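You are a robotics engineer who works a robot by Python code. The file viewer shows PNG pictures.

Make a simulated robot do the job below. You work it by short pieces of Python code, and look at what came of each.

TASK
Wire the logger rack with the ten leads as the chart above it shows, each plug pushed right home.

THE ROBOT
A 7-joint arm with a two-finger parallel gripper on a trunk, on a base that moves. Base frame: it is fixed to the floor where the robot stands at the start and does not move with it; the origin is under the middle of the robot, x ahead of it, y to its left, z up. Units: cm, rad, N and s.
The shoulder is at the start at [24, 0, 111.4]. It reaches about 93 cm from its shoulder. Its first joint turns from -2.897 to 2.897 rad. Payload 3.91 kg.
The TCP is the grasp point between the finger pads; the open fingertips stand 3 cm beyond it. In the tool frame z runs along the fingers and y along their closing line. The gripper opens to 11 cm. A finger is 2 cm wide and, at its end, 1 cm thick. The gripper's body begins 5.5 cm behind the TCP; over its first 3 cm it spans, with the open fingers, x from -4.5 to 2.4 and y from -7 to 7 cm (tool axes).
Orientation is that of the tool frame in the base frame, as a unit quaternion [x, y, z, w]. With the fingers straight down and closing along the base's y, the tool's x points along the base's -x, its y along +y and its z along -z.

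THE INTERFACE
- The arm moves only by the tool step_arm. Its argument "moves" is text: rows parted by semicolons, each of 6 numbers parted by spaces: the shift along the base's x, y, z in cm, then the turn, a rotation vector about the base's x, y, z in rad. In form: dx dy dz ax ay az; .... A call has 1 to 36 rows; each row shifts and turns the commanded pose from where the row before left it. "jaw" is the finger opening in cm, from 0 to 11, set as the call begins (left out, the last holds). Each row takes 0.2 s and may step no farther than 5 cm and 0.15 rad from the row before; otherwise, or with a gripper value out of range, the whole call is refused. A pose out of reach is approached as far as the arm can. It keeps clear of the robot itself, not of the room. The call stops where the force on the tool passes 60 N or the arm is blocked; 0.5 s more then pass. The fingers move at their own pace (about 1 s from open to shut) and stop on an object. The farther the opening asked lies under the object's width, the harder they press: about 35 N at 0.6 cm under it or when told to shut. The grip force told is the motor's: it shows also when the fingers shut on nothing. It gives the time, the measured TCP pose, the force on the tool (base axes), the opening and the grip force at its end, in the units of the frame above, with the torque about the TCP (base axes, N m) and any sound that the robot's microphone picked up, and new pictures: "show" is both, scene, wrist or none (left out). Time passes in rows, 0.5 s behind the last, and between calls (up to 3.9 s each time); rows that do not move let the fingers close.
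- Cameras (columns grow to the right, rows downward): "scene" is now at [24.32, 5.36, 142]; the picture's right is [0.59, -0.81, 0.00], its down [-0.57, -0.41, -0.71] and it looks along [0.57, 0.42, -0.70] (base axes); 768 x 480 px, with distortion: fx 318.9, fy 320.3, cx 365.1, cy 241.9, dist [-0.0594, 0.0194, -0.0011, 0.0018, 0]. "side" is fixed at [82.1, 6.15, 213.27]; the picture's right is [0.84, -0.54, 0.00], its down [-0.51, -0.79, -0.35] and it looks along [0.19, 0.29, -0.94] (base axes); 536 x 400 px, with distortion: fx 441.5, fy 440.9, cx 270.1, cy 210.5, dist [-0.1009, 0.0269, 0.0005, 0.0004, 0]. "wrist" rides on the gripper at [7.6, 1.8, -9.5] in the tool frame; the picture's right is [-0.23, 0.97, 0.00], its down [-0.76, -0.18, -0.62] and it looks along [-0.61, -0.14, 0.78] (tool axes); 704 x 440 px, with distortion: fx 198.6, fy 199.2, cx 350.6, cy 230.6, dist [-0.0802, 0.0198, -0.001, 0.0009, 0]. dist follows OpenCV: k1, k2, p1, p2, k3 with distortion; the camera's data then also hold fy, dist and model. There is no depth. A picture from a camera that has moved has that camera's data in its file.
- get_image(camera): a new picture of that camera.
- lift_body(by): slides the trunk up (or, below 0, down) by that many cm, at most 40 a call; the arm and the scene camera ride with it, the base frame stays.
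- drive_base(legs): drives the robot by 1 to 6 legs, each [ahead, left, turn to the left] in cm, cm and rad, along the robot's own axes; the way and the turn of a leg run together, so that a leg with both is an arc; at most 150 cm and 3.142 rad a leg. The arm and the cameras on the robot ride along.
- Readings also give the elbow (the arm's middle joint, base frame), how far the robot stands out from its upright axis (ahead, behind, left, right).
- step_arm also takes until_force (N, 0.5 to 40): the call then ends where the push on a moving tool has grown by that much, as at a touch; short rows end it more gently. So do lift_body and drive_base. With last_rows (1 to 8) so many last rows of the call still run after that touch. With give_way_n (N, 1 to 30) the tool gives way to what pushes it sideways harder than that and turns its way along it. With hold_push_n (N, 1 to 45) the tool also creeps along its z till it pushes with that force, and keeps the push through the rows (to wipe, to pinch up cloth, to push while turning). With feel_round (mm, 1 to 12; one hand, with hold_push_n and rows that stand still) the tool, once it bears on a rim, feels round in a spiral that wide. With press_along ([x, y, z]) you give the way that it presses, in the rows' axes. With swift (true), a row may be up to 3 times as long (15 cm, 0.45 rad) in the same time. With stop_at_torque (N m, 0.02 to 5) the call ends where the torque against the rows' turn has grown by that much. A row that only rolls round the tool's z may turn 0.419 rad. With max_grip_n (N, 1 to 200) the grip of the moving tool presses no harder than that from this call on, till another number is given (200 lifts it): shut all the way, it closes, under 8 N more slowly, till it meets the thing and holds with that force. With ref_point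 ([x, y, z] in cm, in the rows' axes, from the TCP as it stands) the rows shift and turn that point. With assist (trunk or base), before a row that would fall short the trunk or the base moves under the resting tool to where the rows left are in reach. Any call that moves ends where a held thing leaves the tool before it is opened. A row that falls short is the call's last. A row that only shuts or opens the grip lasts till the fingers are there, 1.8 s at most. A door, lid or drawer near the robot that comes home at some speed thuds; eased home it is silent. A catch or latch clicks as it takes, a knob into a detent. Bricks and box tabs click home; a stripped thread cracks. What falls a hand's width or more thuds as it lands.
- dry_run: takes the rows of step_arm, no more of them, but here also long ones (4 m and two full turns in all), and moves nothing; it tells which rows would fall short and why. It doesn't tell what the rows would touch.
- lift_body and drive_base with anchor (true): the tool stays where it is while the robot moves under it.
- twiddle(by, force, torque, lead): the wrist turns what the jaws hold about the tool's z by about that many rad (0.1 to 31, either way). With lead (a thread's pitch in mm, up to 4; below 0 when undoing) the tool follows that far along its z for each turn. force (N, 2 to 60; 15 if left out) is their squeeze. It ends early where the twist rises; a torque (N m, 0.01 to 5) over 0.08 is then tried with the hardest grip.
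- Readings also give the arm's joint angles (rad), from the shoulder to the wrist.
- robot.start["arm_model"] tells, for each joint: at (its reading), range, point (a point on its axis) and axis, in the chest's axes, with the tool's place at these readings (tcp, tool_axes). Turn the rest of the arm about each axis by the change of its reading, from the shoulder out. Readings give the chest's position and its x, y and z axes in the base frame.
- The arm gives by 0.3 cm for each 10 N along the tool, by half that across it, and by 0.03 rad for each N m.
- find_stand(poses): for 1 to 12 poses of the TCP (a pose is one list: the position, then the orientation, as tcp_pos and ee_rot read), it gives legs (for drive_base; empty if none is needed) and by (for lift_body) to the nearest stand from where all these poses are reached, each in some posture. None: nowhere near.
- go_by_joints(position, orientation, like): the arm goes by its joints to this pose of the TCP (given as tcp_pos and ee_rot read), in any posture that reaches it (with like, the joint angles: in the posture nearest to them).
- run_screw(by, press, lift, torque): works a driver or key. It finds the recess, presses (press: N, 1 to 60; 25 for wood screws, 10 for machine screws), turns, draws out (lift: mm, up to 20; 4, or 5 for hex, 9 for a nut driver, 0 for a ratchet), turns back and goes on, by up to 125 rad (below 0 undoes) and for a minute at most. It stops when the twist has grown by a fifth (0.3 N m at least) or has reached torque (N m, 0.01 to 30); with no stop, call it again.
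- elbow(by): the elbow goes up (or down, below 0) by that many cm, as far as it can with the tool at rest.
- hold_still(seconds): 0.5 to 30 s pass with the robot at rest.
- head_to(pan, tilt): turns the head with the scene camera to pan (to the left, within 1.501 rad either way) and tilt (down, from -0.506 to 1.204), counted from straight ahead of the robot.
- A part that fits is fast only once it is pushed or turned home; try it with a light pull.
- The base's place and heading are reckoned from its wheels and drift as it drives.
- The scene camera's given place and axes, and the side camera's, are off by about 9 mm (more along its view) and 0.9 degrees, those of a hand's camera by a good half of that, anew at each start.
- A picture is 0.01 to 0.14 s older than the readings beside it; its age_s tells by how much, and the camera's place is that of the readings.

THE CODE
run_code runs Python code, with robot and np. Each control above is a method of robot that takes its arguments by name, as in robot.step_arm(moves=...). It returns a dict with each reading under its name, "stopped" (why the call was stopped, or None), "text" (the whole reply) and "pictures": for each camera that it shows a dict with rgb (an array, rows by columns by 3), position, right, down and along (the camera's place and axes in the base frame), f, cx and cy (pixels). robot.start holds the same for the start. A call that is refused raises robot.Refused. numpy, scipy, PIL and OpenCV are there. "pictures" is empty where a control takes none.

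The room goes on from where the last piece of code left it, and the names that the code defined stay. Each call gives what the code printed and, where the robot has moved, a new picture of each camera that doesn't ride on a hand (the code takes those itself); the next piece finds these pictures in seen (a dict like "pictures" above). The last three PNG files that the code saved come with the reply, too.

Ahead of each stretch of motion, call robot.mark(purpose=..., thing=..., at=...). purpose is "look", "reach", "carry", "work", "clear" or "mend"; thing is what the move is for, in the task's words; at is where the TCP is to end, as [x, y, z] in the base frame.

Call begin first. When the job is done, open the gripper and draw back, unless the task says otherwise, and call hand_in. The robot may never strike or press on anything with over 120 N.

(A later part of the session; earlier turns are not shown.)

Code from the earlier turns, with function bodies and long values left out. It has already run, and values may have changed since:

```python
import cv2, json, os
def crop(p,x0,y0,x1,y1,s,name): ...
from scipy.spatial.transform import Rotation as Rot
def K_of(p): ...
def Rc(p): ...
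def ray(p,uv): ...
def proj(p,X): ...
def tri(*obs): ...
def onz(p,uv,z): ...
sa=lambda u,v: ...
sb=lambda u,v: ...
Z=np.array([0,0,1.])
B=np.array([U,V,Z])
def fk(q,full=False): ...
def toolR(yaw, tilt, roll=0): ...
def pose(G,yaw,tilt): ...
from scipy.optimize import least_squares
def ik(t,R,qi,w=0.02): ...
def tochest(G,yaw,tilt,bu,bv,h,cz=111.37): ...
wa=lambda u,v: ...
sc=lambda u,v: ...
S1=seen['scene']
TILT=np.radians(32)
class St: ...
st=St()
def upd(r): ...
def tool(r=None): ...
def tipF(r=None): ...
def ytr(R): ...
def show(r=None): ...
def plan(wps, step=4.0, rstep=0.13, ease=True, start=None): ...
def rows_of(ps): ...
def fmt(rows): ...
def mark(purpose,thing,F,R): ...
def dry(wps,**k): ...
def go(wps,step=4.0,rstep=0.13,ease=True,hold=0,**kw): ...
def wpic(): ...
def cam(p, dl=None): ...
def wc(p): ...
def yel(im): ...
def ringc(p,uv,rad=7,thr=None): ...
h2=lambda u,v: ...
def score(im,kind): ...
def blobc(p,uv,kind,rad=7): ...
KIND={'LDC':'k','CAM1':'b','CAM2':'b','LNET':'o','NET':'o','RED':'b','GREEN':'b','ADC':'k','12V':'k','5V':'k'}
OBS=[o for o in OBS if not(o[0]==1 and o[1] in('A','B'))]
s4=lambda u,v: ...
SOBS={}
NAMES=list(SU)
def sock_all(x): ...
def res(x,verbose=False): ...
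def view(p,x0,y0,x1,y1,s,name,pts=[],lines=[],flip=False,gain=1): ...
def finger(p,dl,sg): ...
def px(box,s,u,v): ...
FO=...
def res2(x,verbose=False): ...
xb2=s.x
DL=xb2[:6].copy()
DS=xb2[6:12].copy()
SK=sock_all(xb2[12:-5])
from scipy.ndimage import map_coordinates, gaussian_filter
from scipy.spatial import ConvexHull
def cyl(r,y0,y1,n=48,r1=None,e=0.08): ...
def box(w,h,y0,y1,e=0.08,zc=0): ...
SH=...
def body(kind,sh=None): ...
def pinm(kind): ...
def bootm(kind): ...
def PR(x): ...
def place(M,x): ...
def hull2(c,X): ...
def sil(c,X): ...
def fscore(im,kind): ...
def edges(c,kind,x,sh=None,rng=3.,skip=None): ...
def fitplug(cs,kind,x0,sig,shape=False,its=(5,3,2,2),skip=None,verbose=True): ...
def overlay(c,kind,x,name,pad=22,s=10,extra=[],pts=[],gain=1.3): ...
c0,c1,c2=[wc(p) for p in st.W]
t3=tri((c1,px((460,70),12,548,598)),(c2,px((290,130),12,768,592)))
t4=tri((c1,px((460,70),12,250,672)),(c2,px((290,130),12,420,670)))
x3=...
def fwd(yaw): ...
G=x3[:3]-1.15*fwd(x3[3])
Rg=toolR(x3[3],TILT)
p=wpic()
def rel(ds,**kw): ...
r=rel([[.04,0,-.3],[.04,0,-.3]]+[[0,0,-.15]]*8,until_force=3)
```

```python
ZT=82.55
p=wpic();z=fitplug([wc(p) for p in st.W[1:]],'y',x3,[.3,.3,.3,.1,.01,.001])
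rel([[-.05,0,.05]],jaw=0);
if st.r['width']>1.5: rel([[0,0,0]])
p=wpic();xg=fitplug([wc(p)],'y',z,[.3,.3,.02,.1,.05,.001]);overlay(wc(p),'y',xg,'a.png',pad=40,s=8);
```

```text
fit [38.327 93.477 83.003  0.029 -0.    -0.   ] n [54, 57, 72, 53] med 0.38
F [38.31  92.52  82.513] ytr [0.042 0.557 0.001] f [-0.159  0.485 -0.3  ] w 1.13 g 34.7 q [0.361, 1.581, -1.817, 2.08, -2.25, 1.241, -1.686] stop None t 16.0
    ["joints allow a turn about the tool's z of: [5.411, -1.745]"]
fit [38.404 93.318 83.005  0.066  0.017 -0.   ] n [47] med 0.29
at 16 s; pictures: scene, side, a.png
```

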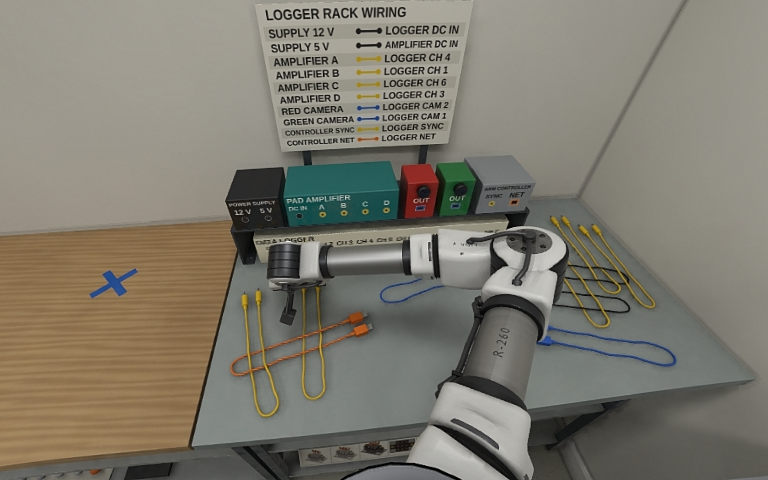

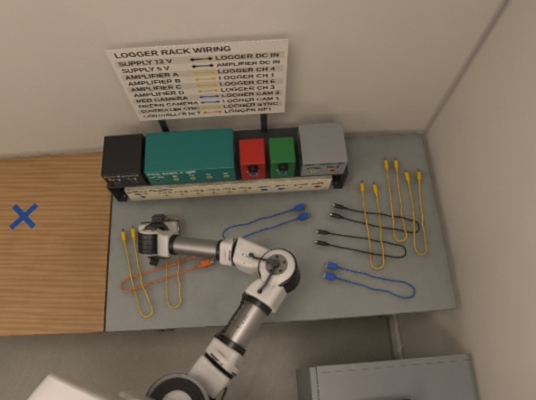

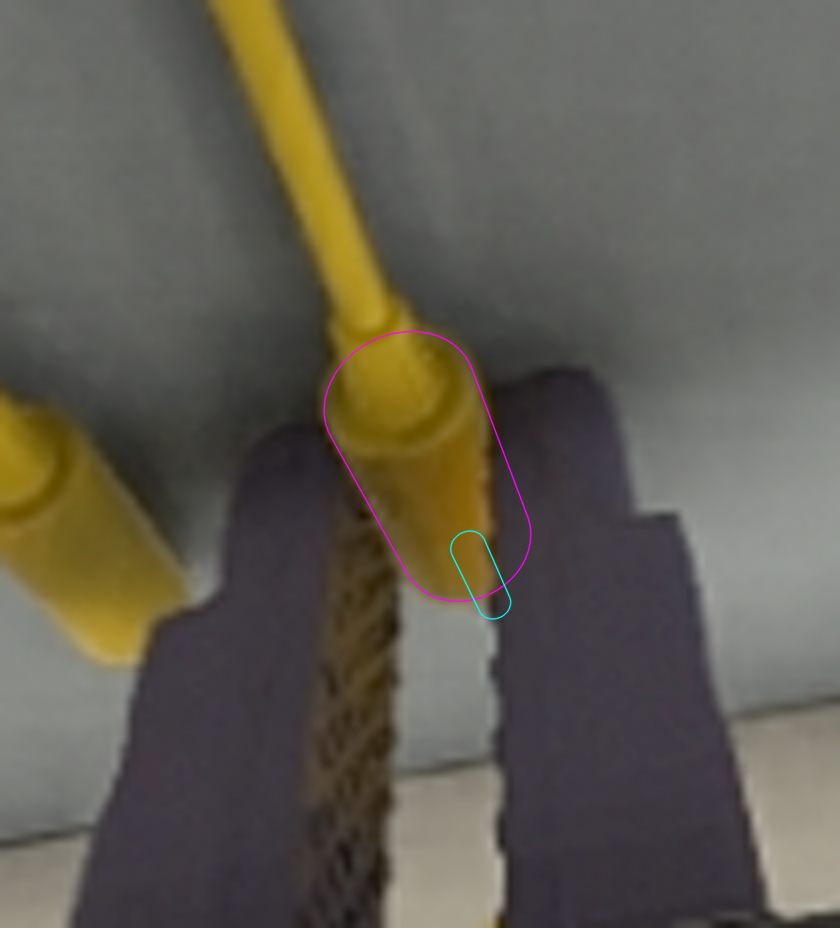

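```python
def xtoT(x): return np.array(x[:3],float),PR(x)
def Ttox(t,R): return np.r_[t,Rot.from_matrix(R).as_euler('ZXY')]
def set_hold(kind,x,center=True):
    # plug pose in the tool frame
    t,R=tool();pt,pR=xtoT(x);ht=R.T@(pt-t);hR=R.T@pR
    if center:
        ht[1]=0;a=hR[:,1].copy();a[1]=0;a/=np.linalg.norm(a);xx=np.array([0,-1.,0]);hR=np.array([xx,a,np.cross(xx,a)]).T
    st.hold=(kind,ht,hR)
def plug_now(r=None):
    t,R=tool(r);k,ht,hR=st.hold;return Ttox(t+R@ht,R@hR)
def hand_for(x):
    k,ht,hR=st.hold;pt,pR=xtoT(x);R=pR@hR.T;t=pt-R@ht;return t+3*R[:,2],R
RA=float(np.arctan(xb2[13]))
def at_socket(name,gap,d=(0,0,0)):
    # plug pose with its body's front face 'gap' in front of the socket
    return np.r_[SK[name]-gap*fwd(RA)+np.array(d),RA,0,0]
set_hold('y',[38.3,93.5,82.97,0.04,0,0]);print(plug_now())
F,R=hand_for(at_socket('CH1',2.5))
mark('carry','yellow lead to LOGGER CH 1',F,R)
go([(tipF()+[0.2,1.5,2.3],R),(F,R)],step=2.0)
p=wpic();c=wc(p);print(plug_now())
def ring(name,r=.6,n=40):
    a=np.linspace(0,2*np.pi,n);return SK[name]+np.c_[r*np.cos(a),RA*r*np.cos(a),r*np.sin(a)]
view(c,200,130,480,270,5,'a.png',lines=[(proj(c,ring(k)),(255,0,0)) for k in NAMES[11:18]]+[(sil(c,place(body('y'),plug_now())),(255,0,255)),(sil(c,place(pinm('y'),plug_now())),(0,255,255))],gain=1.3);
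```

```text
[38.269 93.499 82.97   0.042  0.     0.001]
F [38.905 97.172 84.771] ytr [0.014 0.555 0.003] f [ 0.598  0.567 -0.7  ] w 1.13 g 35.2 q [0.325, 1.611, -1.768, 1.943, -2.159, 1.211, -1.775] stop None t 17.4
    ["joints allow a turn about the tool's z of: [5.411, -1.571]"]
[38.893 98.152 85.227  0.014 -0.001  0.003]
at 18 s; pictures: scene, side, a.png
```

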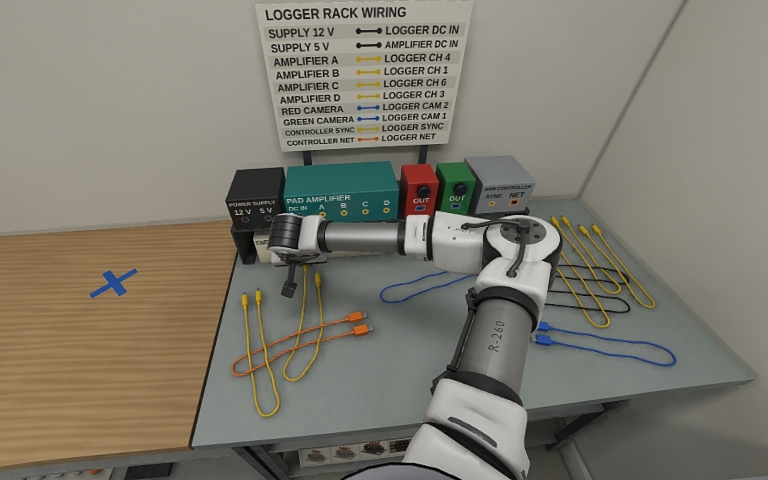

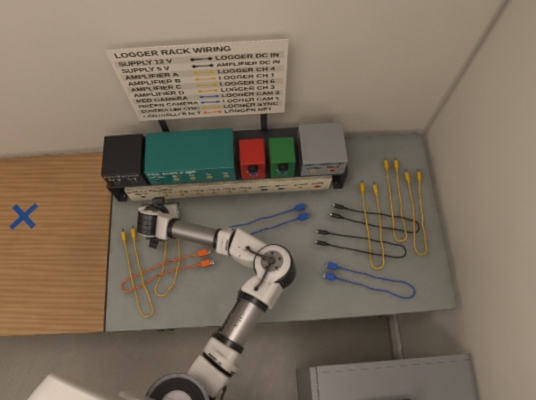

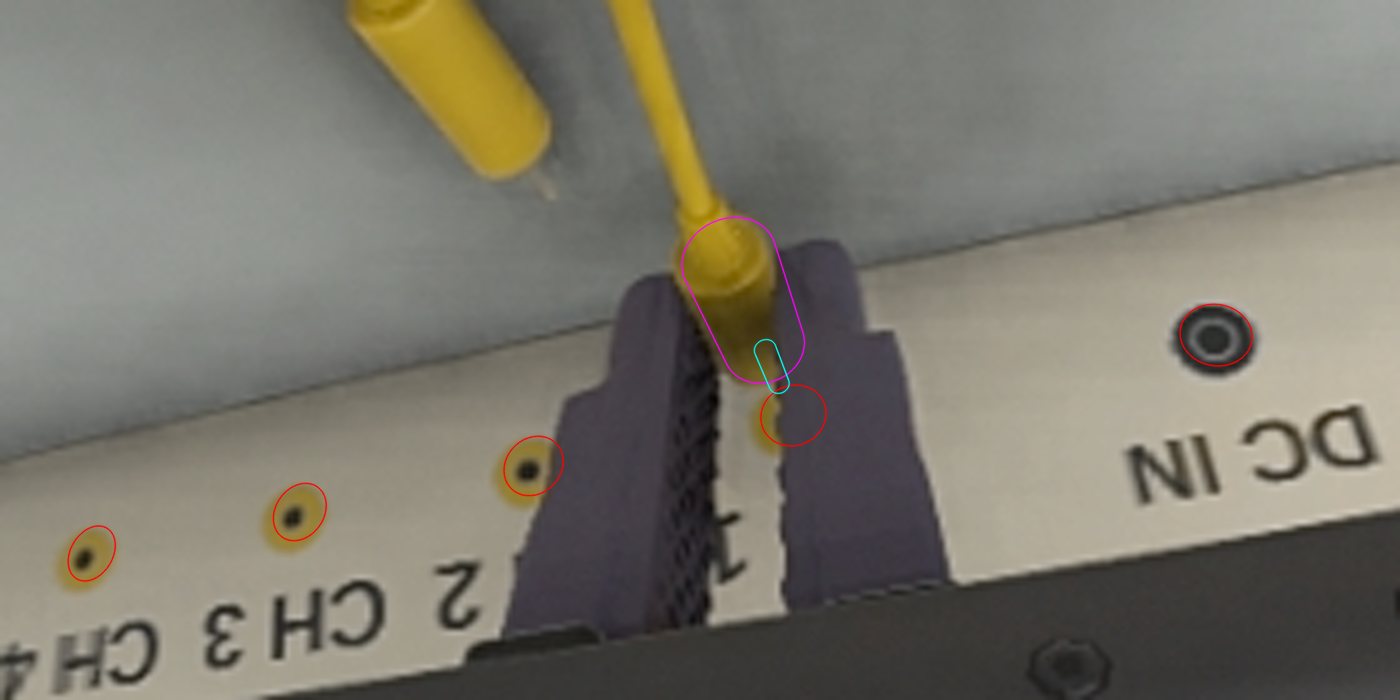

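```python
def ortho(c,X0,ex,ey,hw,hh,res_):
    gx=np.arange(-hw,hw+1e-9,res_);gy=np.arange(hh,-hh-1e-9,-res_);XX,YY=np.meshgrid(gx,gy)
    Pw=X0+XX.reshape(-1,1)*ex+YY.reshape(-1,1)*ey
    dep=(Pw-c['position'])@c['along'];uv=proj(c,Pw).astype(np.float32)
    rr=np.linalg.norm(np.cross(Pw-c['position'],c['along']),axis=1)/np.maximum(dep,1e-6);uv[(dep<1)|(rr>2.6)]=-50
    return cv2.remap(c['rgb'],uv[:,0].reshape(XX.shape),uv[:,1].reshape(XX.shape),cv2.INTER_CUBIC)
def exR(): return np.array([np.cos(RA),np.sin(RA),0])
def sockfind(c,k,srch=0.35):
    kind=KIND.get(k,'y');rs=.04;hw=1.9
    uv=proj(c,SK[k])[0]
    if (SK[k]-c['position'])@c['along']<3 or not(12<uv[0]<692 and 12<uv[1]<428): return None
    im=ortho(c,SK[k],exR(),Z,hw,hw,rs).astype(np.float32);n=im.shape[0]//2
    ax,az={'y':(.8,.8),'k':(.85,.85),'b':(1.3,.8),'o':(1.25,1.05)}[kind];a,b=int(ax/rs),int(az/rs)
    yy,xx=np.mgrid[-b:b+1,-a:a+1];m=((xx/a)**2+(yy/b)**2<=1) if kind in'yk' else np.ones_like(xx,bool)
    if kind=='b': m&=~((abs(xx)*rs<.7)&(abs(yy)*rs<.3))
    if kind=='o': m&=~((abs(xx)*rs<.65)&(abs(yy)*rs<.55))
    s_=int(srch/rs);E=np.zeros((2*s_+1,2*s_+1));Cn=E.copy()
    for i in range(-s_,s_+1):
        for j in range(-s_,s_+1):
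            q=im[n+i-b:n+i+b+1,n+j-a:n+j+a+1];E[i+s_,j+s_]=((q-q[::-1,::-1])[m]**2).mean();Cn[i+s_,j+s_]=q[m].var(0).mean()
    i,j=np.unravel_index(np.argmin(E/(Cn+1)),E.shape)
    if min(i,j)==0 or max(i,j)==2*s_: return None
    sub=lambda l,c0,r:0.5*(l-r)/(l-2*c0+r+1e-9)
    di=i-s_+sub(E[i-1,j],E[i,j],E[i+1,j]);dj=j-s_+sub(E[i,j-1],E[i,j],E[i,j+1])
    ql=E[i,j]/(Cn[i,j]+1)
    if ql>0.16 or Cn[i,j]<40: return None
    q=im[n+i-s_-b:n+i-s_+b+1,n+j-s_-a:n+j-s_+a+1]
    if kind in'ybo' and np.percentile(score(q,kind),85)<0.25: return None
    X=SK[k]+exR()*dj*rs-Z*di*rs
    return proj(c,X)[0],X-SK[k],ql
def detect(i,verbose=True):
    c=wc(st.W[i]);o=[]
    for k in NAMES:
        if k in st.seated: continue
        f=sockfind(c,k)
        if f is not None: o.append((i,k,f[0]))
        if f is not None and verbose: print(i,k,f[1][[0,2]],round(f[2],3),end=' | ')
    if verbose: print()
    return o
st.seated={}
AO=[]
for i in range(len(st.W)): AO+=detect(i)
def ba(AO,xin,verbose=True,pn=(0.03,0.0015)):
    ids=sorted({o[0] for o in AO});n0=len(xin)
    grp={i:([o[1] for o in AO if o[0]==i],np.array([o[2] for o in AO if o[0]==i])) for i in ids}
    def f(x):
        dl=x[:6];S=sock_all(x[12:n0-5]);r=[]
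        for n,i in enumerate(ids):
            d=x[n0+6*n:n0+6*n+6];ks,uv=grp[i]
            r+=list((proj(cam(st.W[i],dl+d),[S[k] for k in ks])-uv).ravel()/0.15)+list(d[:3]/pn[0])+list(d[3:]/pn[1])
        ks=list(SOBS);r+=list((proj(cam(S1,x[6:12]),[S[k] for k in ks])-np.array([SOBS[k] for k in ks])).ravel()/0.3)
        g=x[n0-5:n0]
        for i,sg,c,uv in FO:
            p=st.W[i];t,R=tool(p['r']);w=(p['r']['width']/2+g[4])*sg
            X=np.array([g[0],w,g[1]]) if c==0 else np.array([g[2],w,g[3]])
            r+=list((proj(cam(p,dl),R@X+t)[0]-uv)/np.array([.5,1.5 if c else .5]))
        r+=list((g-[0.4,3,-1,2.1,0])/[0.3,0.3,0.1,0.5,0.1])+list(dl[:3]/1)+list(dl[3:]/.01)+list(x[6:9])+list(x[9:12]/.015)
        return np.array(r)
    s=least_squares(f,np.r_[xin,np.zeros(6*len(ids))],loss='soft_l1',x_scale='jac');x=s.x
    sd=np.sqrt(np.diag(np.linalg.pinv(s.jac.T@s.jac)))
    if verbose:
        print('dl',x[:6],sd[:6]);print('rack',x[12:16],sd[12:16],'fing',x[n0-5:n0],'cost',s.cost,len(s.fun));print({k:round(float(v),2) for k,v in zip(NAMES,x[16:n0-5])});print(x[n0:].reshape(-1,6)[-8:])
    return x[:n0]
xb3=ba(AO+[o for o in OBS if o[0]<2 and (o[0],o[1]) not in {(a[0],a[1]) for a in AO}],xb2)
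```

```text
0 C [-0.034 -0.024] 0.134 | 0 D [-0.032 -0.017] 0.117 | 0 CH1 [-0.061 -0.064] 0.129 | 0 CH2 [-0.063 -0.061] 0.126 | 0 CH3 [-0.037 -0.042] 0.039 | 0 CH4 [-0.067 -0.049] 0.062 | 0 CH5 [-0.052 -0.03 ] 0.045 | 
1 LDC [0.001 0.029] 0.072 | 1 CH1 [-0.005 -0.003] 0.052 | 1 CH2 [-0.013  0.002] 0.052 | 1 CH3 [ 0.003 -0.009] 0.073 | 1 CH4 [-0.001 -0.011] 0.062 | 1 CH6 [ 0.015 -0.023] 0.119 | 1 LSYNC [ 0.009 -0.046] 0.076 | 1 LNET [ 0.046 -0.036] 0.137 | 
2 SYNC [0.036 0.023] 0.155 | 2 LDC [-0.052 -0.034] 0.06 | 2 CH1 [-0.019 -0.039] 0.12 | 2 CH4 [ 0.021 -0.042] 0.099 | 2 CH5 [ 0.044 -0.036] 0.063 | 2 CH6 [ 0.046 -0.048] 0.129 | 2 CAM1 [-0.012 -0.027] 0.152 | 2 CAM2 [ 0.023 -0.02 ] 0.134 | 2 LSYNC [ 0.044 -0.02 ] 0.112 | 
3 LDC [-0.06   0.107] 0.129 | 3 CH1 [-0.006  0.113] 0.061 | 3 CAM1 [0.04 0.19] 0.107 | 3 CAM2 [0.078 0.206] 0.068 | 
4 CAM1 [0.268 0.121] 0.099 | 

6 LDC [0.041 0.112] 0.053 | 6 CH3 [0.117 0.123] 0.089 | 6 CH4 [0.152 0.128] 0.119 | 6 CH5 [0.186 0.139] 0.132 | 6 CAM2 [0.217 0.188] 0.092 | 
dl [ 0.037  1.059 -0.205  0.006  0.001  0.001] [0.034 0.163 0.153 0.002 0.002 0.001]
rack [100.826   0.01   85.086  96.612] [0.145 0.003 0.191 0.186] fing [ 0.829  2.821 -1.032  2.709  0.084] cost 25.96105750759385 191
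{'12V': 26.59, '5V': 31.87, 'ADC': 38.93, 'A': 44.13, 'B': 49.05, 'C': 53.95, 'D': 58.85, 'RED': 66.86, 'GREEN': 75.33, 'SYNC': 84.39, 'NET': 90.09, 'LDC': 31.34, 'CH1': 38.84, 'CH2': 43.85, 'CH3': 48.86, 'CH4': 53.85, 'CH5': 58.85, 'CH6': 63.85, 'CAM1': 69.83, 'CAM2': 75.33, 'LSYNC': 81.35, 'LNET': 86.84}
[[ 0.002 -0.001  0.003  0.     0.    -0.001]
 [-0.001  0.    -0.008 -0.    -0.001  0.001]
 [-0.013  0.033 -0.013  0.002  0.001  0.   ]
 [-0.026 -0.007  0.027 -0.001  0.001 -0.001]
 [ 0.009  0.002  0.009 -0.    -0.002  0.   ]
 [ 0.032 -0.02  -0.014 -0.001 -0.    -0.   ]]
at 18 s; pictures: none, as the robot has not moved
```

```python
def setcal(x):
    global DL,DS,SK,RA,XB
    XB=x.copy();DL=x[:6].copy();DS=x[6:12].copy();SK=sock_all(x[12:-5]);RA=float(np.arctan(x[13]))
setcal(xb3)
z=fitplug([wc(p) for p in st.W[1:5]],'y',[38.3,93.4,82.8,.03,0,0],[.3,.3,.3,.1,.01,.001],shape=True)
z4=fitplug([wc(p) for p in st.W[1:3]],'y',[41.7,93.4,82.8,.03,0,0],[.3,.3,.3,.1,.01,.001],shape=True)
cur=st.r;st.r=st.W[5]['r'];set_hold('y',z[:6]);st.r=cur;print(plug_now(),at_socket('CH1',2.5))
c=wc(st.W[6])
view(c,310,155,390,235,14,'a.png',lines=[(proj(c,ring(k)),(255,0,0)) for k in NAMES[11:18]]+[(sil(c,place(body('y'),plug_now())),(255,0,255)),(sil(c,place(pinm('y'),plug_now())),(0,255,255))],gain=1.5);
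print(detect(6)[:0])
```

```text
fit [38.313 93.496 82.704  0.039 -0.001 -0.     1.299  2.784] n [56, 59, 75, 54] med 0.42
fit [41.728 93.526 82.633  0.021 -0.     0.     1.311  2.608] n [49, 56] med 0.11
[38.892 98.147 84.961  0.014 -0.002  0.003] [38.869 98.143 85.086  0.01   0.     0.   ]
6 LDC [0.051 0.036] 0.059 | 6 CH3 [0.024 0.03 ] 0.127 | 6 CH4 [0.032 0.03 ] 0.12 | 6 CH5 [0.021 0.036] 0.106 | 6 CAM2 [-0.026  0.068] 0.089 | 
[]
at 18 s; pictures: a.png
```

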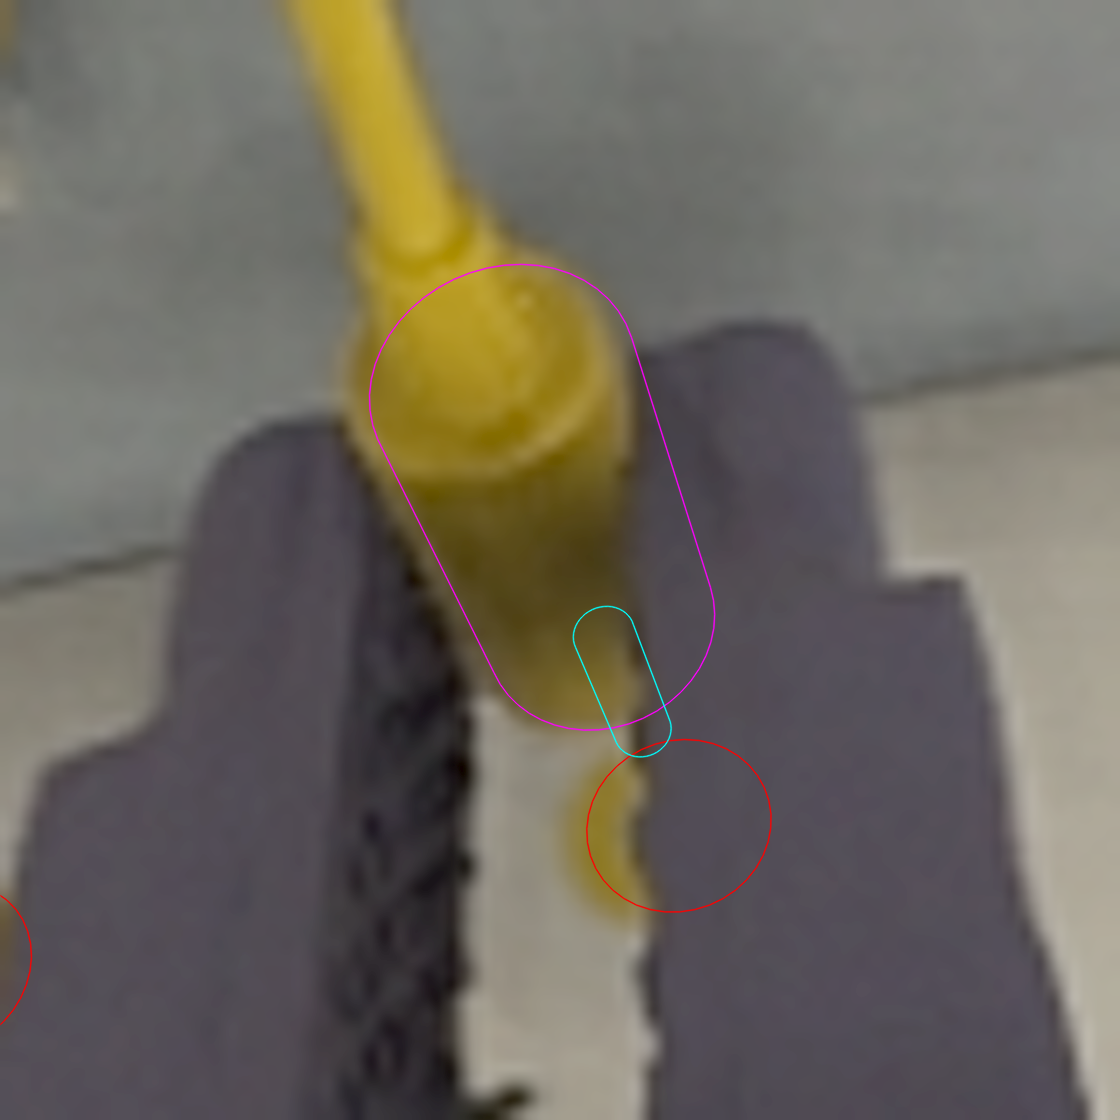

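```python
def state(name):
    x=plug_now();d=x[:3]-SK[name];print('   plug-socket: du %.3f gap %.3f dz %.3f'%(d@exR(),-d@fwd(RA),d[2]),'ang',x[3:]-[RA,0,0]);return d@exR(),-d@fwd(RA),d[2]
F,R=hand_for(at_socket('CH1',0));mark('work','plug into LOGGER CH 1',F,R)
f=fwd(RA)
rel([0.4*f+[-.03,0,.17],0.3*f]+[0.2*f]*10,until_force=6);state('CH1')
p=wpic();crop(p,280,140,420,250,9,'a.png')
```

```text
F [38.797 99.21  84.902] ytr [0.013 0.556 0.   ] f [ 0.393 -0.697 -0.8  ] w 1.13 g 35.0 q [0.297, 1.613, -1.765, 1.869, -2.135, 1.189, -1.819] stop stopped in row 11: the force on the tool changed by as much as was asked; the commanded pose now lies on the row's line, as far along as the tool got t 20.3
    ["joints allow a turn about the tool's z of: [5.585, -1.396]", "stopped in row 11: the force on the tool changed by as much as was asked; the commanded pose now lies on the row's line, as far along as the tool got"]
   plug-socket: du -0.064 gap 0.458 dz 0.007 ang [ 0.003 -0.002  0.   ]
at 20 s; pictures: scene, side, a.png
```

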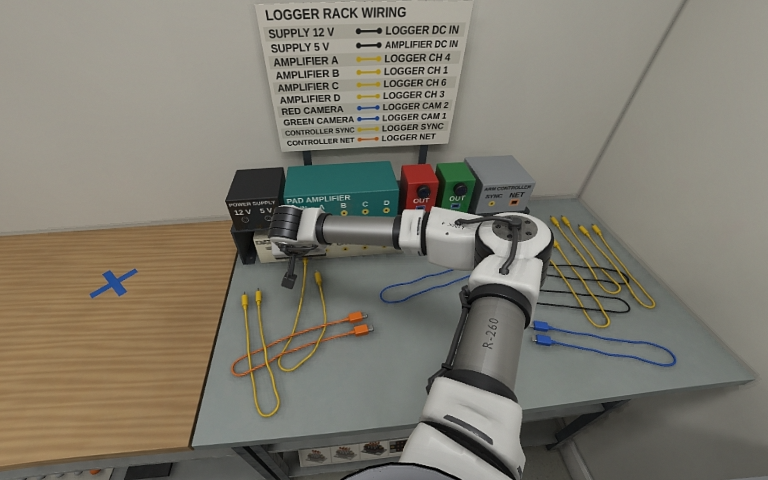

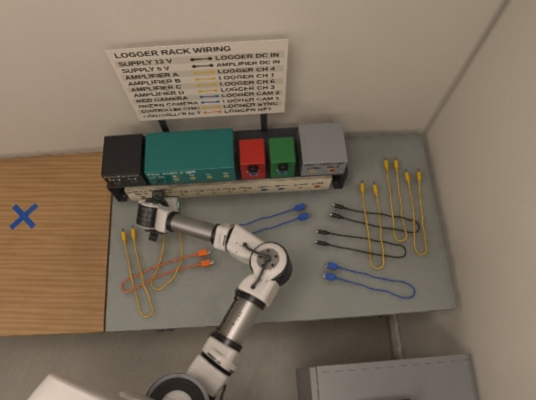

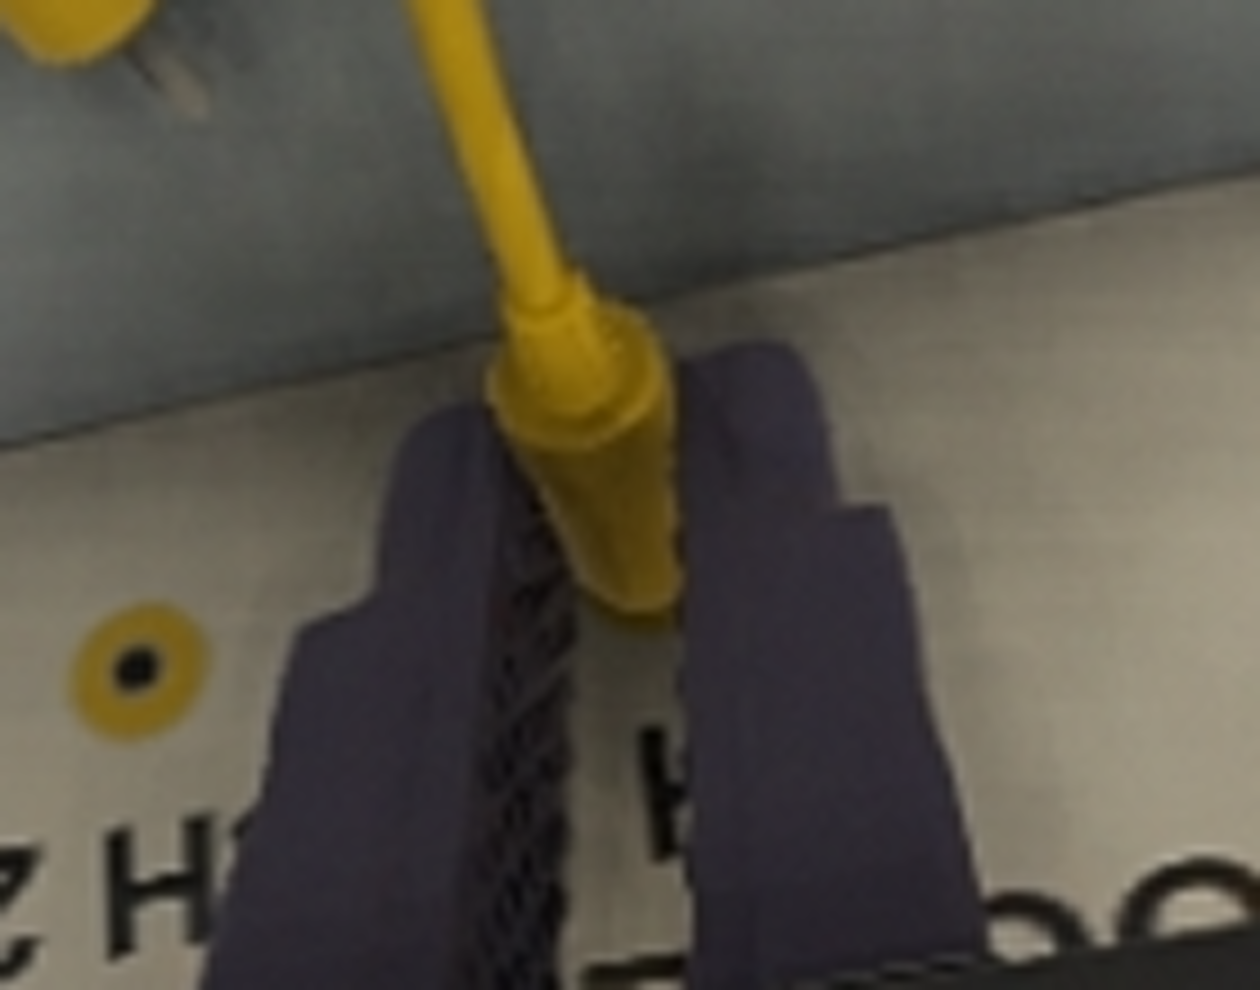

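```python
r=rel([0.15*f]*9,until_force=24);state('CH1')
p=wpic();c=wc(p)
view(c,310,155,390,235,14,'a.png',lines=[(proj(c,ring(k)),(255,0,0)) for k in NAMES[11:18]]+[(sil(c,place(body('y'),plug_now())),(255,0,255))],gain=1.5);
```

```text
F [38.757 99.744 84.977] ytr [ 0.006  0.54  -0.003] f [  3.314 -20.521  -1.5  ] w 1.13 g 35.0 q [0.279, 1.613, -1.763, 1.833, -2.108, 1.192, -1.836] stop None t 22.4
    ["joints allow a turn about the tool's z of: [5.585, -1.396]", 'heard: snap']
   plug-socket: du -0.092 gap -0.080 dz 0.067 ang [-0.004 -0.018 -0.003]
at 22 s; pictures: scene, side, a.png
```

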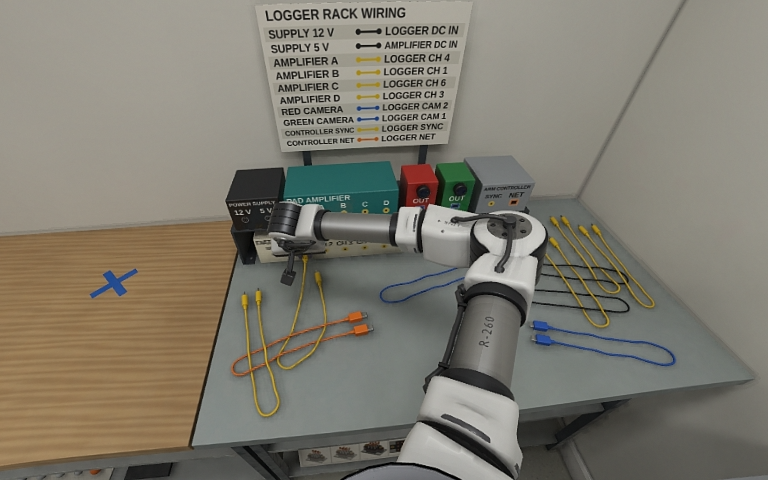

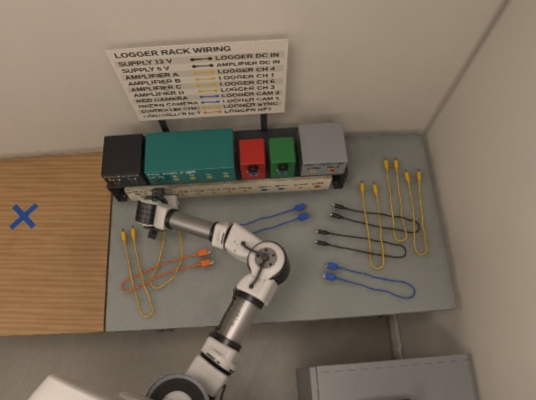

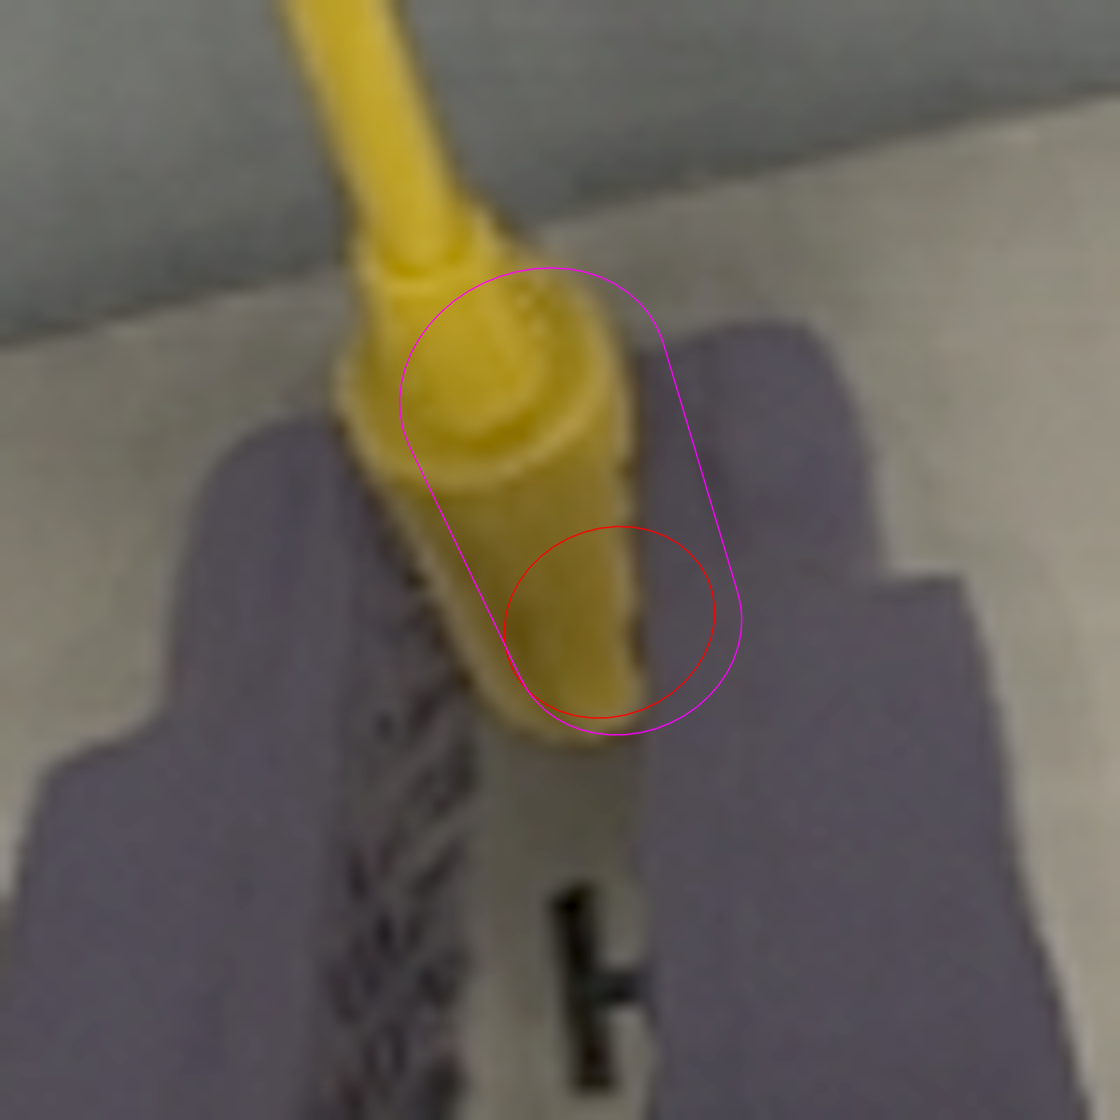

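```python
M=[]
for p in st.W:
    t,R=tool(p['r']);c=cam(p);M.append(np.r_[R.T@(c['position']-t),Rot.from_matrix(R.T@Rc(c).T).as_rotvec()])
M=np.array(M);print(M)
r=rel([-0.5*f,-0.45*f,0*f,0*f]);state('CH1');print(r['text'].split('\n')[-2:])
```

```text
[[ 7.441  1.852 -9.58  -0.48  -0.603  1.722]
 [ 7.539  1.804 -9.516 -0.478 -0.603  1.724]
 [ 7.403  1.862 -9.322 -0.478 -0.601  1.726]
 [ 7.478  1.848 -9.502 -0.475 -0.602  1.724]
 [ 7.489  1.751 -9.476 -0.475 -0.602  1.725]
 [ 7.545  1.733 -9.452 -0.477 -0.604  1.726]
 [ 7.486  1.789 -9.489 -0.479 -0.603  1.723]
 [ 7.422  1.677 -9.558 -0.48  -0.598  1.724]
 [ 7.488  1.644 -9.467 -0.477 -0.6    1.724]]
F [38.763 99.792 84.856] ytr [0.006 0.559 0.003] f [-0.608  2.298 -2.7  ] w 1.13 g 34.3 q [0.29, 1.613, -1.766, 1.854, -2.138, 1.185, -1.815] stop None t 23.2
    ['mean force: [-0.11, 1.93, -2.68]', "joints allow a turn about the tool's z of: [5.585, -1.396]"]
   plug-socket: du -0.085 gap -0.124 dz -0.037 ang [-0.004  0.001  0.003]
['chest axes: [[0.7871, 0.6168, -0.0003], [-0.6168, 0.7871, -0.0002], [0.0001, 0.0003, 1.0]]', 'head pan, tilt: [0.302, 0.75]']
at 23 s; pictures: scene, side
```

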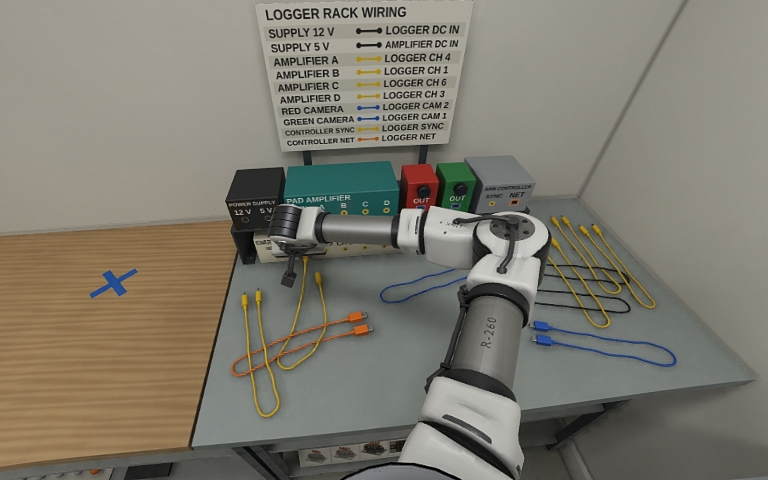

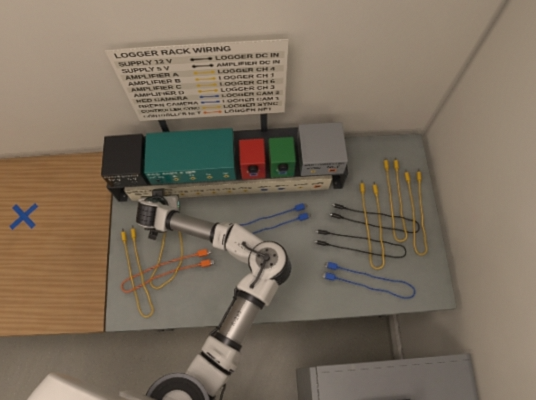

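```python
Mm=M.mean(0);Mm[:3]=M[[0,1,3,4,5,6,7],:3].mean(0);Mm[3:]=M[:8,3:].mean(0);print(Mm)
def toolp(p):
    c=cam(p);R=Rc(c).T@Rot.from_rotvec(Mm[3:]).as_matrix().T;R=Rot.from_matrix(R).as_matrix();return c['position']-R@Mm[:3],R
st.seated['CH1']='y'
crop(S1,215,260,390,430,7,'a.png');crop(seen['scene'],215,260,390,430,7,'b.png')
for uv1,uv2,g in [((1283,62),(926,232),'y2'),((1385,35),(1010,205),'y1')]:
    X=onz(wc(st.W[2]),h2(*uv2),82.7);print(g,X,onz(cam(S1,DS),(259,297) if g=='y2' else (245,300),82.7))
    z=fitplug([wc(st.W[2]),wc(st.W[3])],'y',np.r_[X+1.3*fwd(.1),.1,0,0],[.5,.5,.1,.2,.01,.001],its=(6,4,3,2))
    if g=='y2': x2=z
    else: x1=z
overlay(wc(st.W[2]),'y',x2,'c.png');
```

```text
[ 7.486  1.779 -9.51  -0.478 -0.602  1.724]
y2 [28.014 89.187 82.7  ] [28.164 89.327 82.7  ]
fit [27.944 90.528 82.833  0.147  0.    -0.   ] n [81, 122] med 0.24
y1 [24.896 88.738 82.7  ] [25.031 88.735 82.7  ]
fit [24.931 89.634 82.836  0.201  0.003  0.   ] n [95, 174] med 0.23
at 23 s; pictures: a.png, b.png, c.png
```

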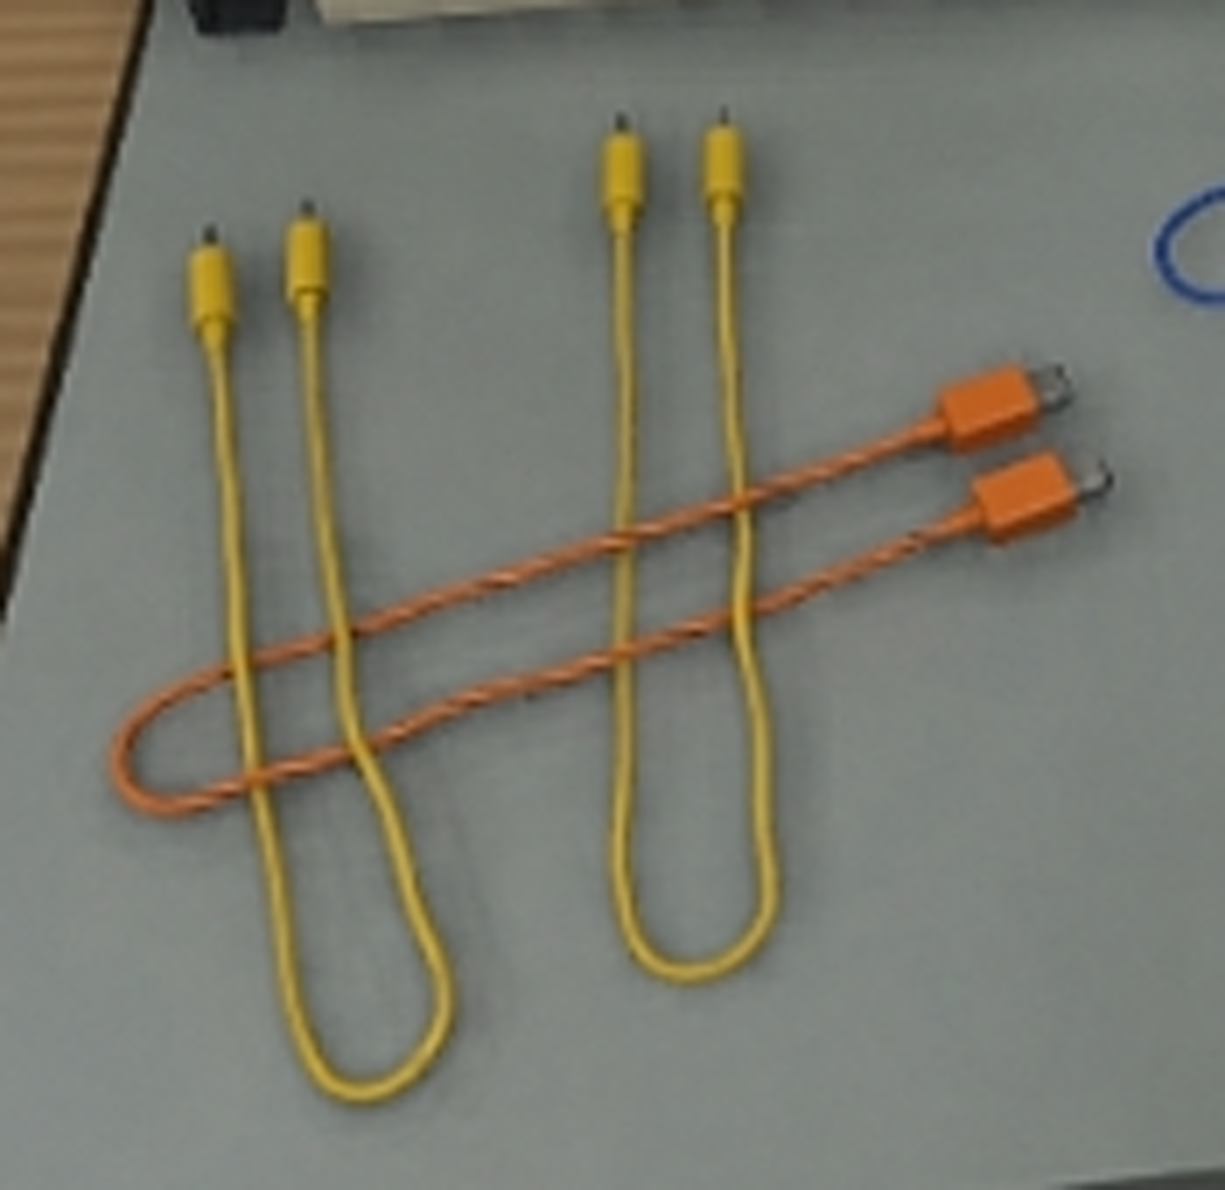

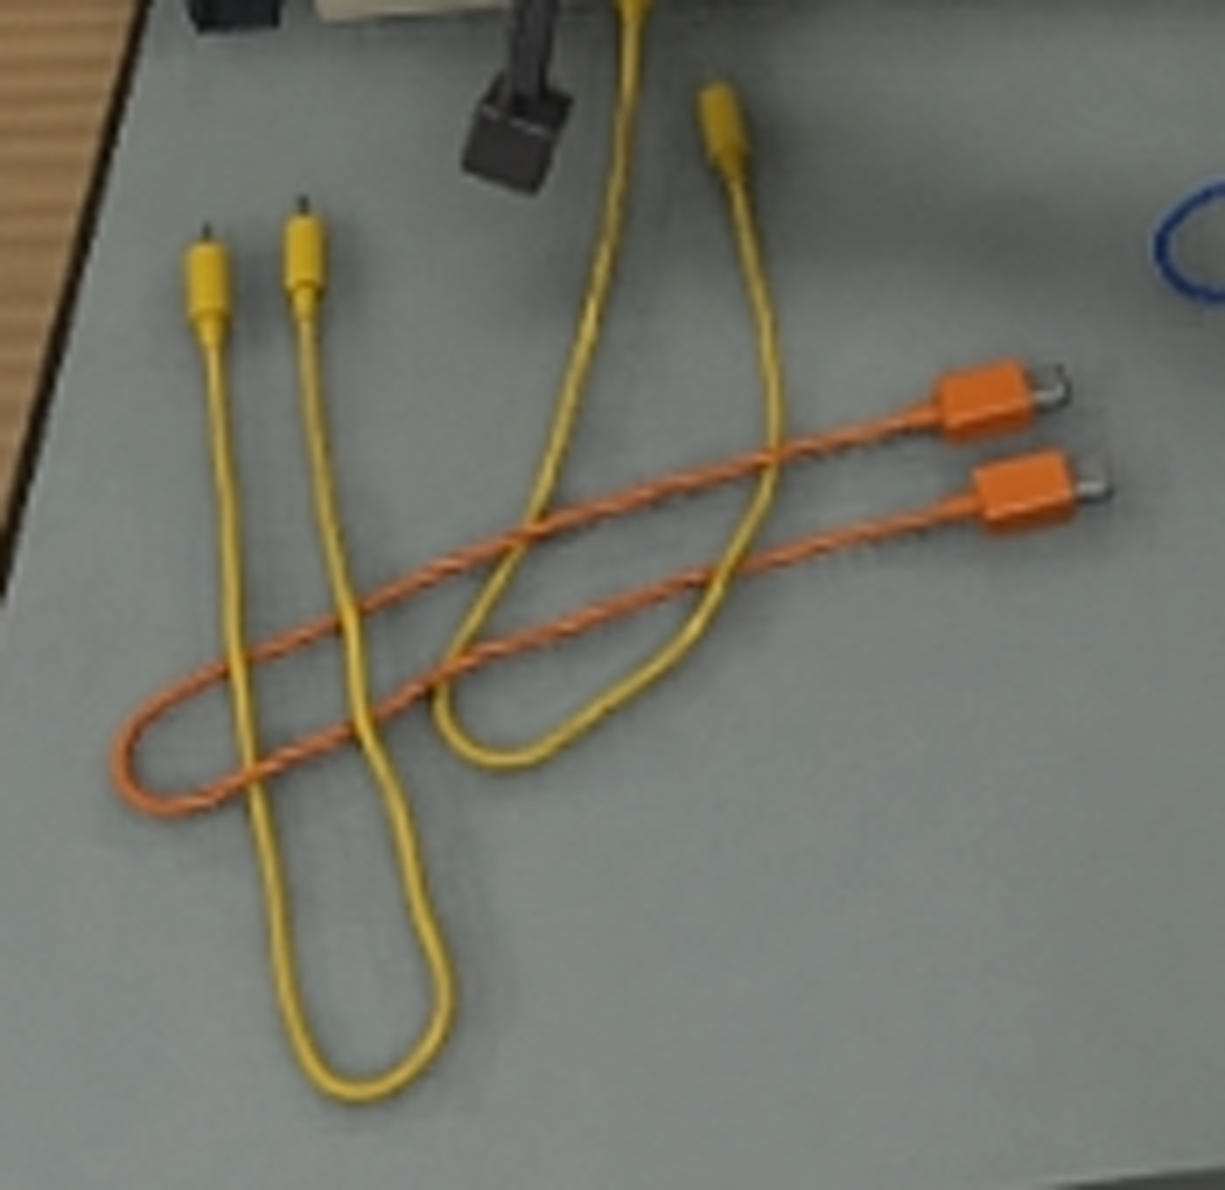

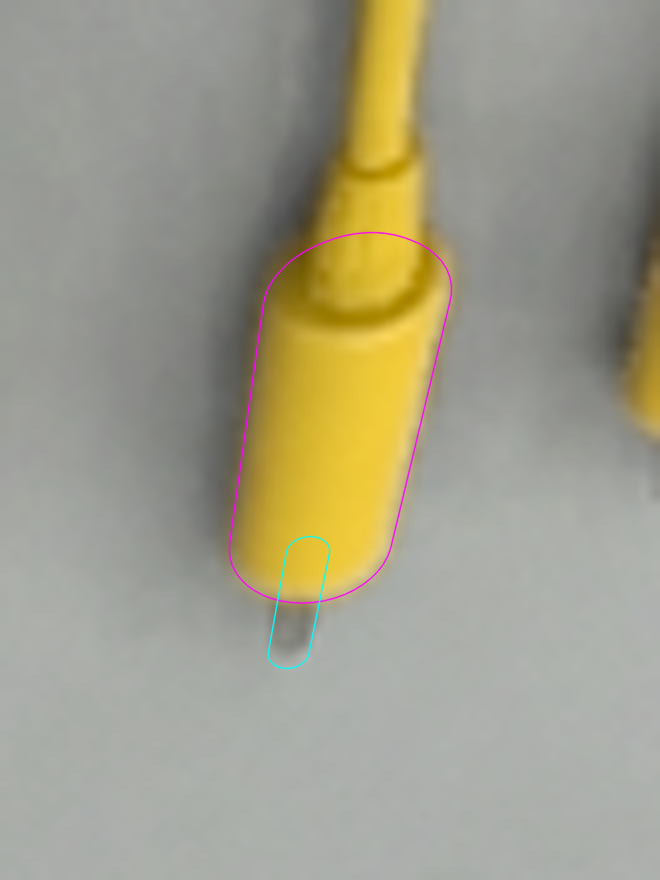

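```python
def tool(r=None):
    if r is None and st.p is not None: return toolp(st.p)
    r=r or st.r
    return B@np.array(r['tcp_pos'],float),B@Rot.from_quat(r['ee_rot']).as_matrix()
def wpic():
    p=dict(robot.get_image(camera='wrist')['pictures']['wrist']);p['r']={k:v for k,v in st.r.items() if k!='pictures'};st.W.append(p);st.p=p;return p
def upd(r):
    st.r=r;wpic();return r
def show(r=None):
    r=r or st.r;t,R=tool();fo=B@np.array(r.get('mean force',r['contact_force']))
    ex=[l[:60] for l in r['text'].split('\n') if not l.startswith(('t:','tcp_pos','ee_rot','contact_force','moment','width','grasp_force','joint','elbow','trunk travel','robot x','stands out','chest','head pan','mean force'))]
    print('#%d F'%(len(st.W)-1),np.round(tipF(),2),'ytr',np.array(ytr(R)),'f',np.round(fo,1),'w',r['width'],'g',r['grasp_force'],'q',np.round(r['joint angles'],2),'ez',round(r['elbow'][2]),ex or '')
st.p=None;wpic();state('CH1')
Sn=cam(seen['scene'],DS)
for uv in [(775,458),(727,575),(700,622),(660,665),(600,705),(510,762),(722,90)]:
    print(uv,onz(Sn,px((215,260),7,*uv),82.4))
Rg=toolR(-0.75,np.radians(12))
F0=tipF();R0_=tool()[1]
wp=[(F0+[0,-1.0,2.0],R0_),(F0+[0,-6,5],R0_),((41.5,77,88),Rg)]
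print(dry(wp))
```

```text
plug-socket: du -0.025 gap -0.099 dz -0.016 ang [-0.003  0.002  0.   ]
(775, 458) [43.516 80.647 82.4  ]
(727, 575) [42.081 76.814 82.4  ]
(700, 622) [41.313 75.376 82.4  ]
(660, 665) [40.194 74.136 82.4  ]
(600, 705) [38.538 73.065 82.4  ]
(510, 762) [36.122 71.59  82.4  ]
(722, 90) [41.722 95.742 82.4  ]
every row is in reach
at 23 s; pictures: scene, side
```

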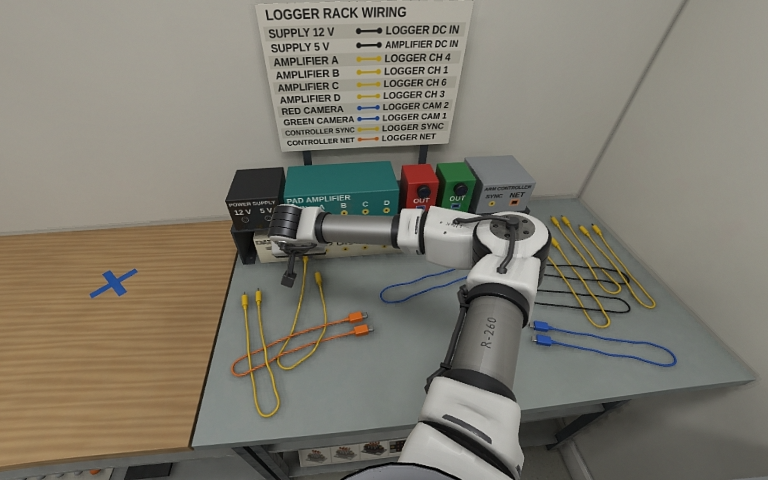

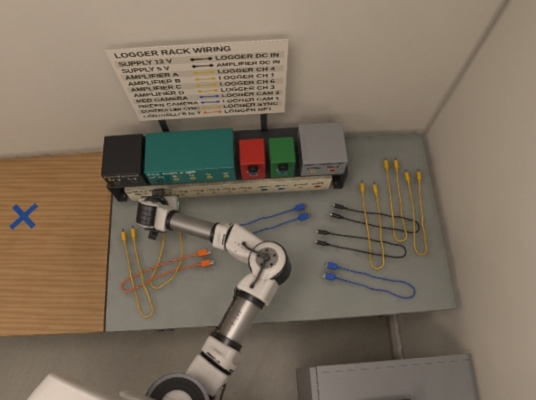

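```python
mark('clear','plug in LOGGER CH 1',wp[1][0],wp[1][1])
rel([[0,0,0]],jaw=2.2)
mark('reach','yellow lead woven through the orange lead',(40.8,74.7,82.5),Rg)
wp[-1]=((40.3,74.5,87.5),Rg)
go(wp,step=3.5)
crop(st.p,0,0,704,440,2,'c.png');crop(st.p,250,60,480,240,6,'a.png')
```

```text
#10 F [38.89 99.52 84.95] ytr [0.008 0.562 0.001] f [-0.7  1.5 -0.8] w 2.23 g 0.1 q [ 0.29  1.61 -1.77  1.86 -2.14  1.18 -1.81] ez 112 
#11 F [40.11 74.56 87.4 ] ytr [-0.747  0.208  0.002] f [-0.5 -0.2  0.5] w 2.23 g 0.0 q [ 0.39  1.62 -1.6   2.37 -1.71  1.66 -0.81] ez 113
at 27 s; pictures: scene, side, c.png, a.png
```

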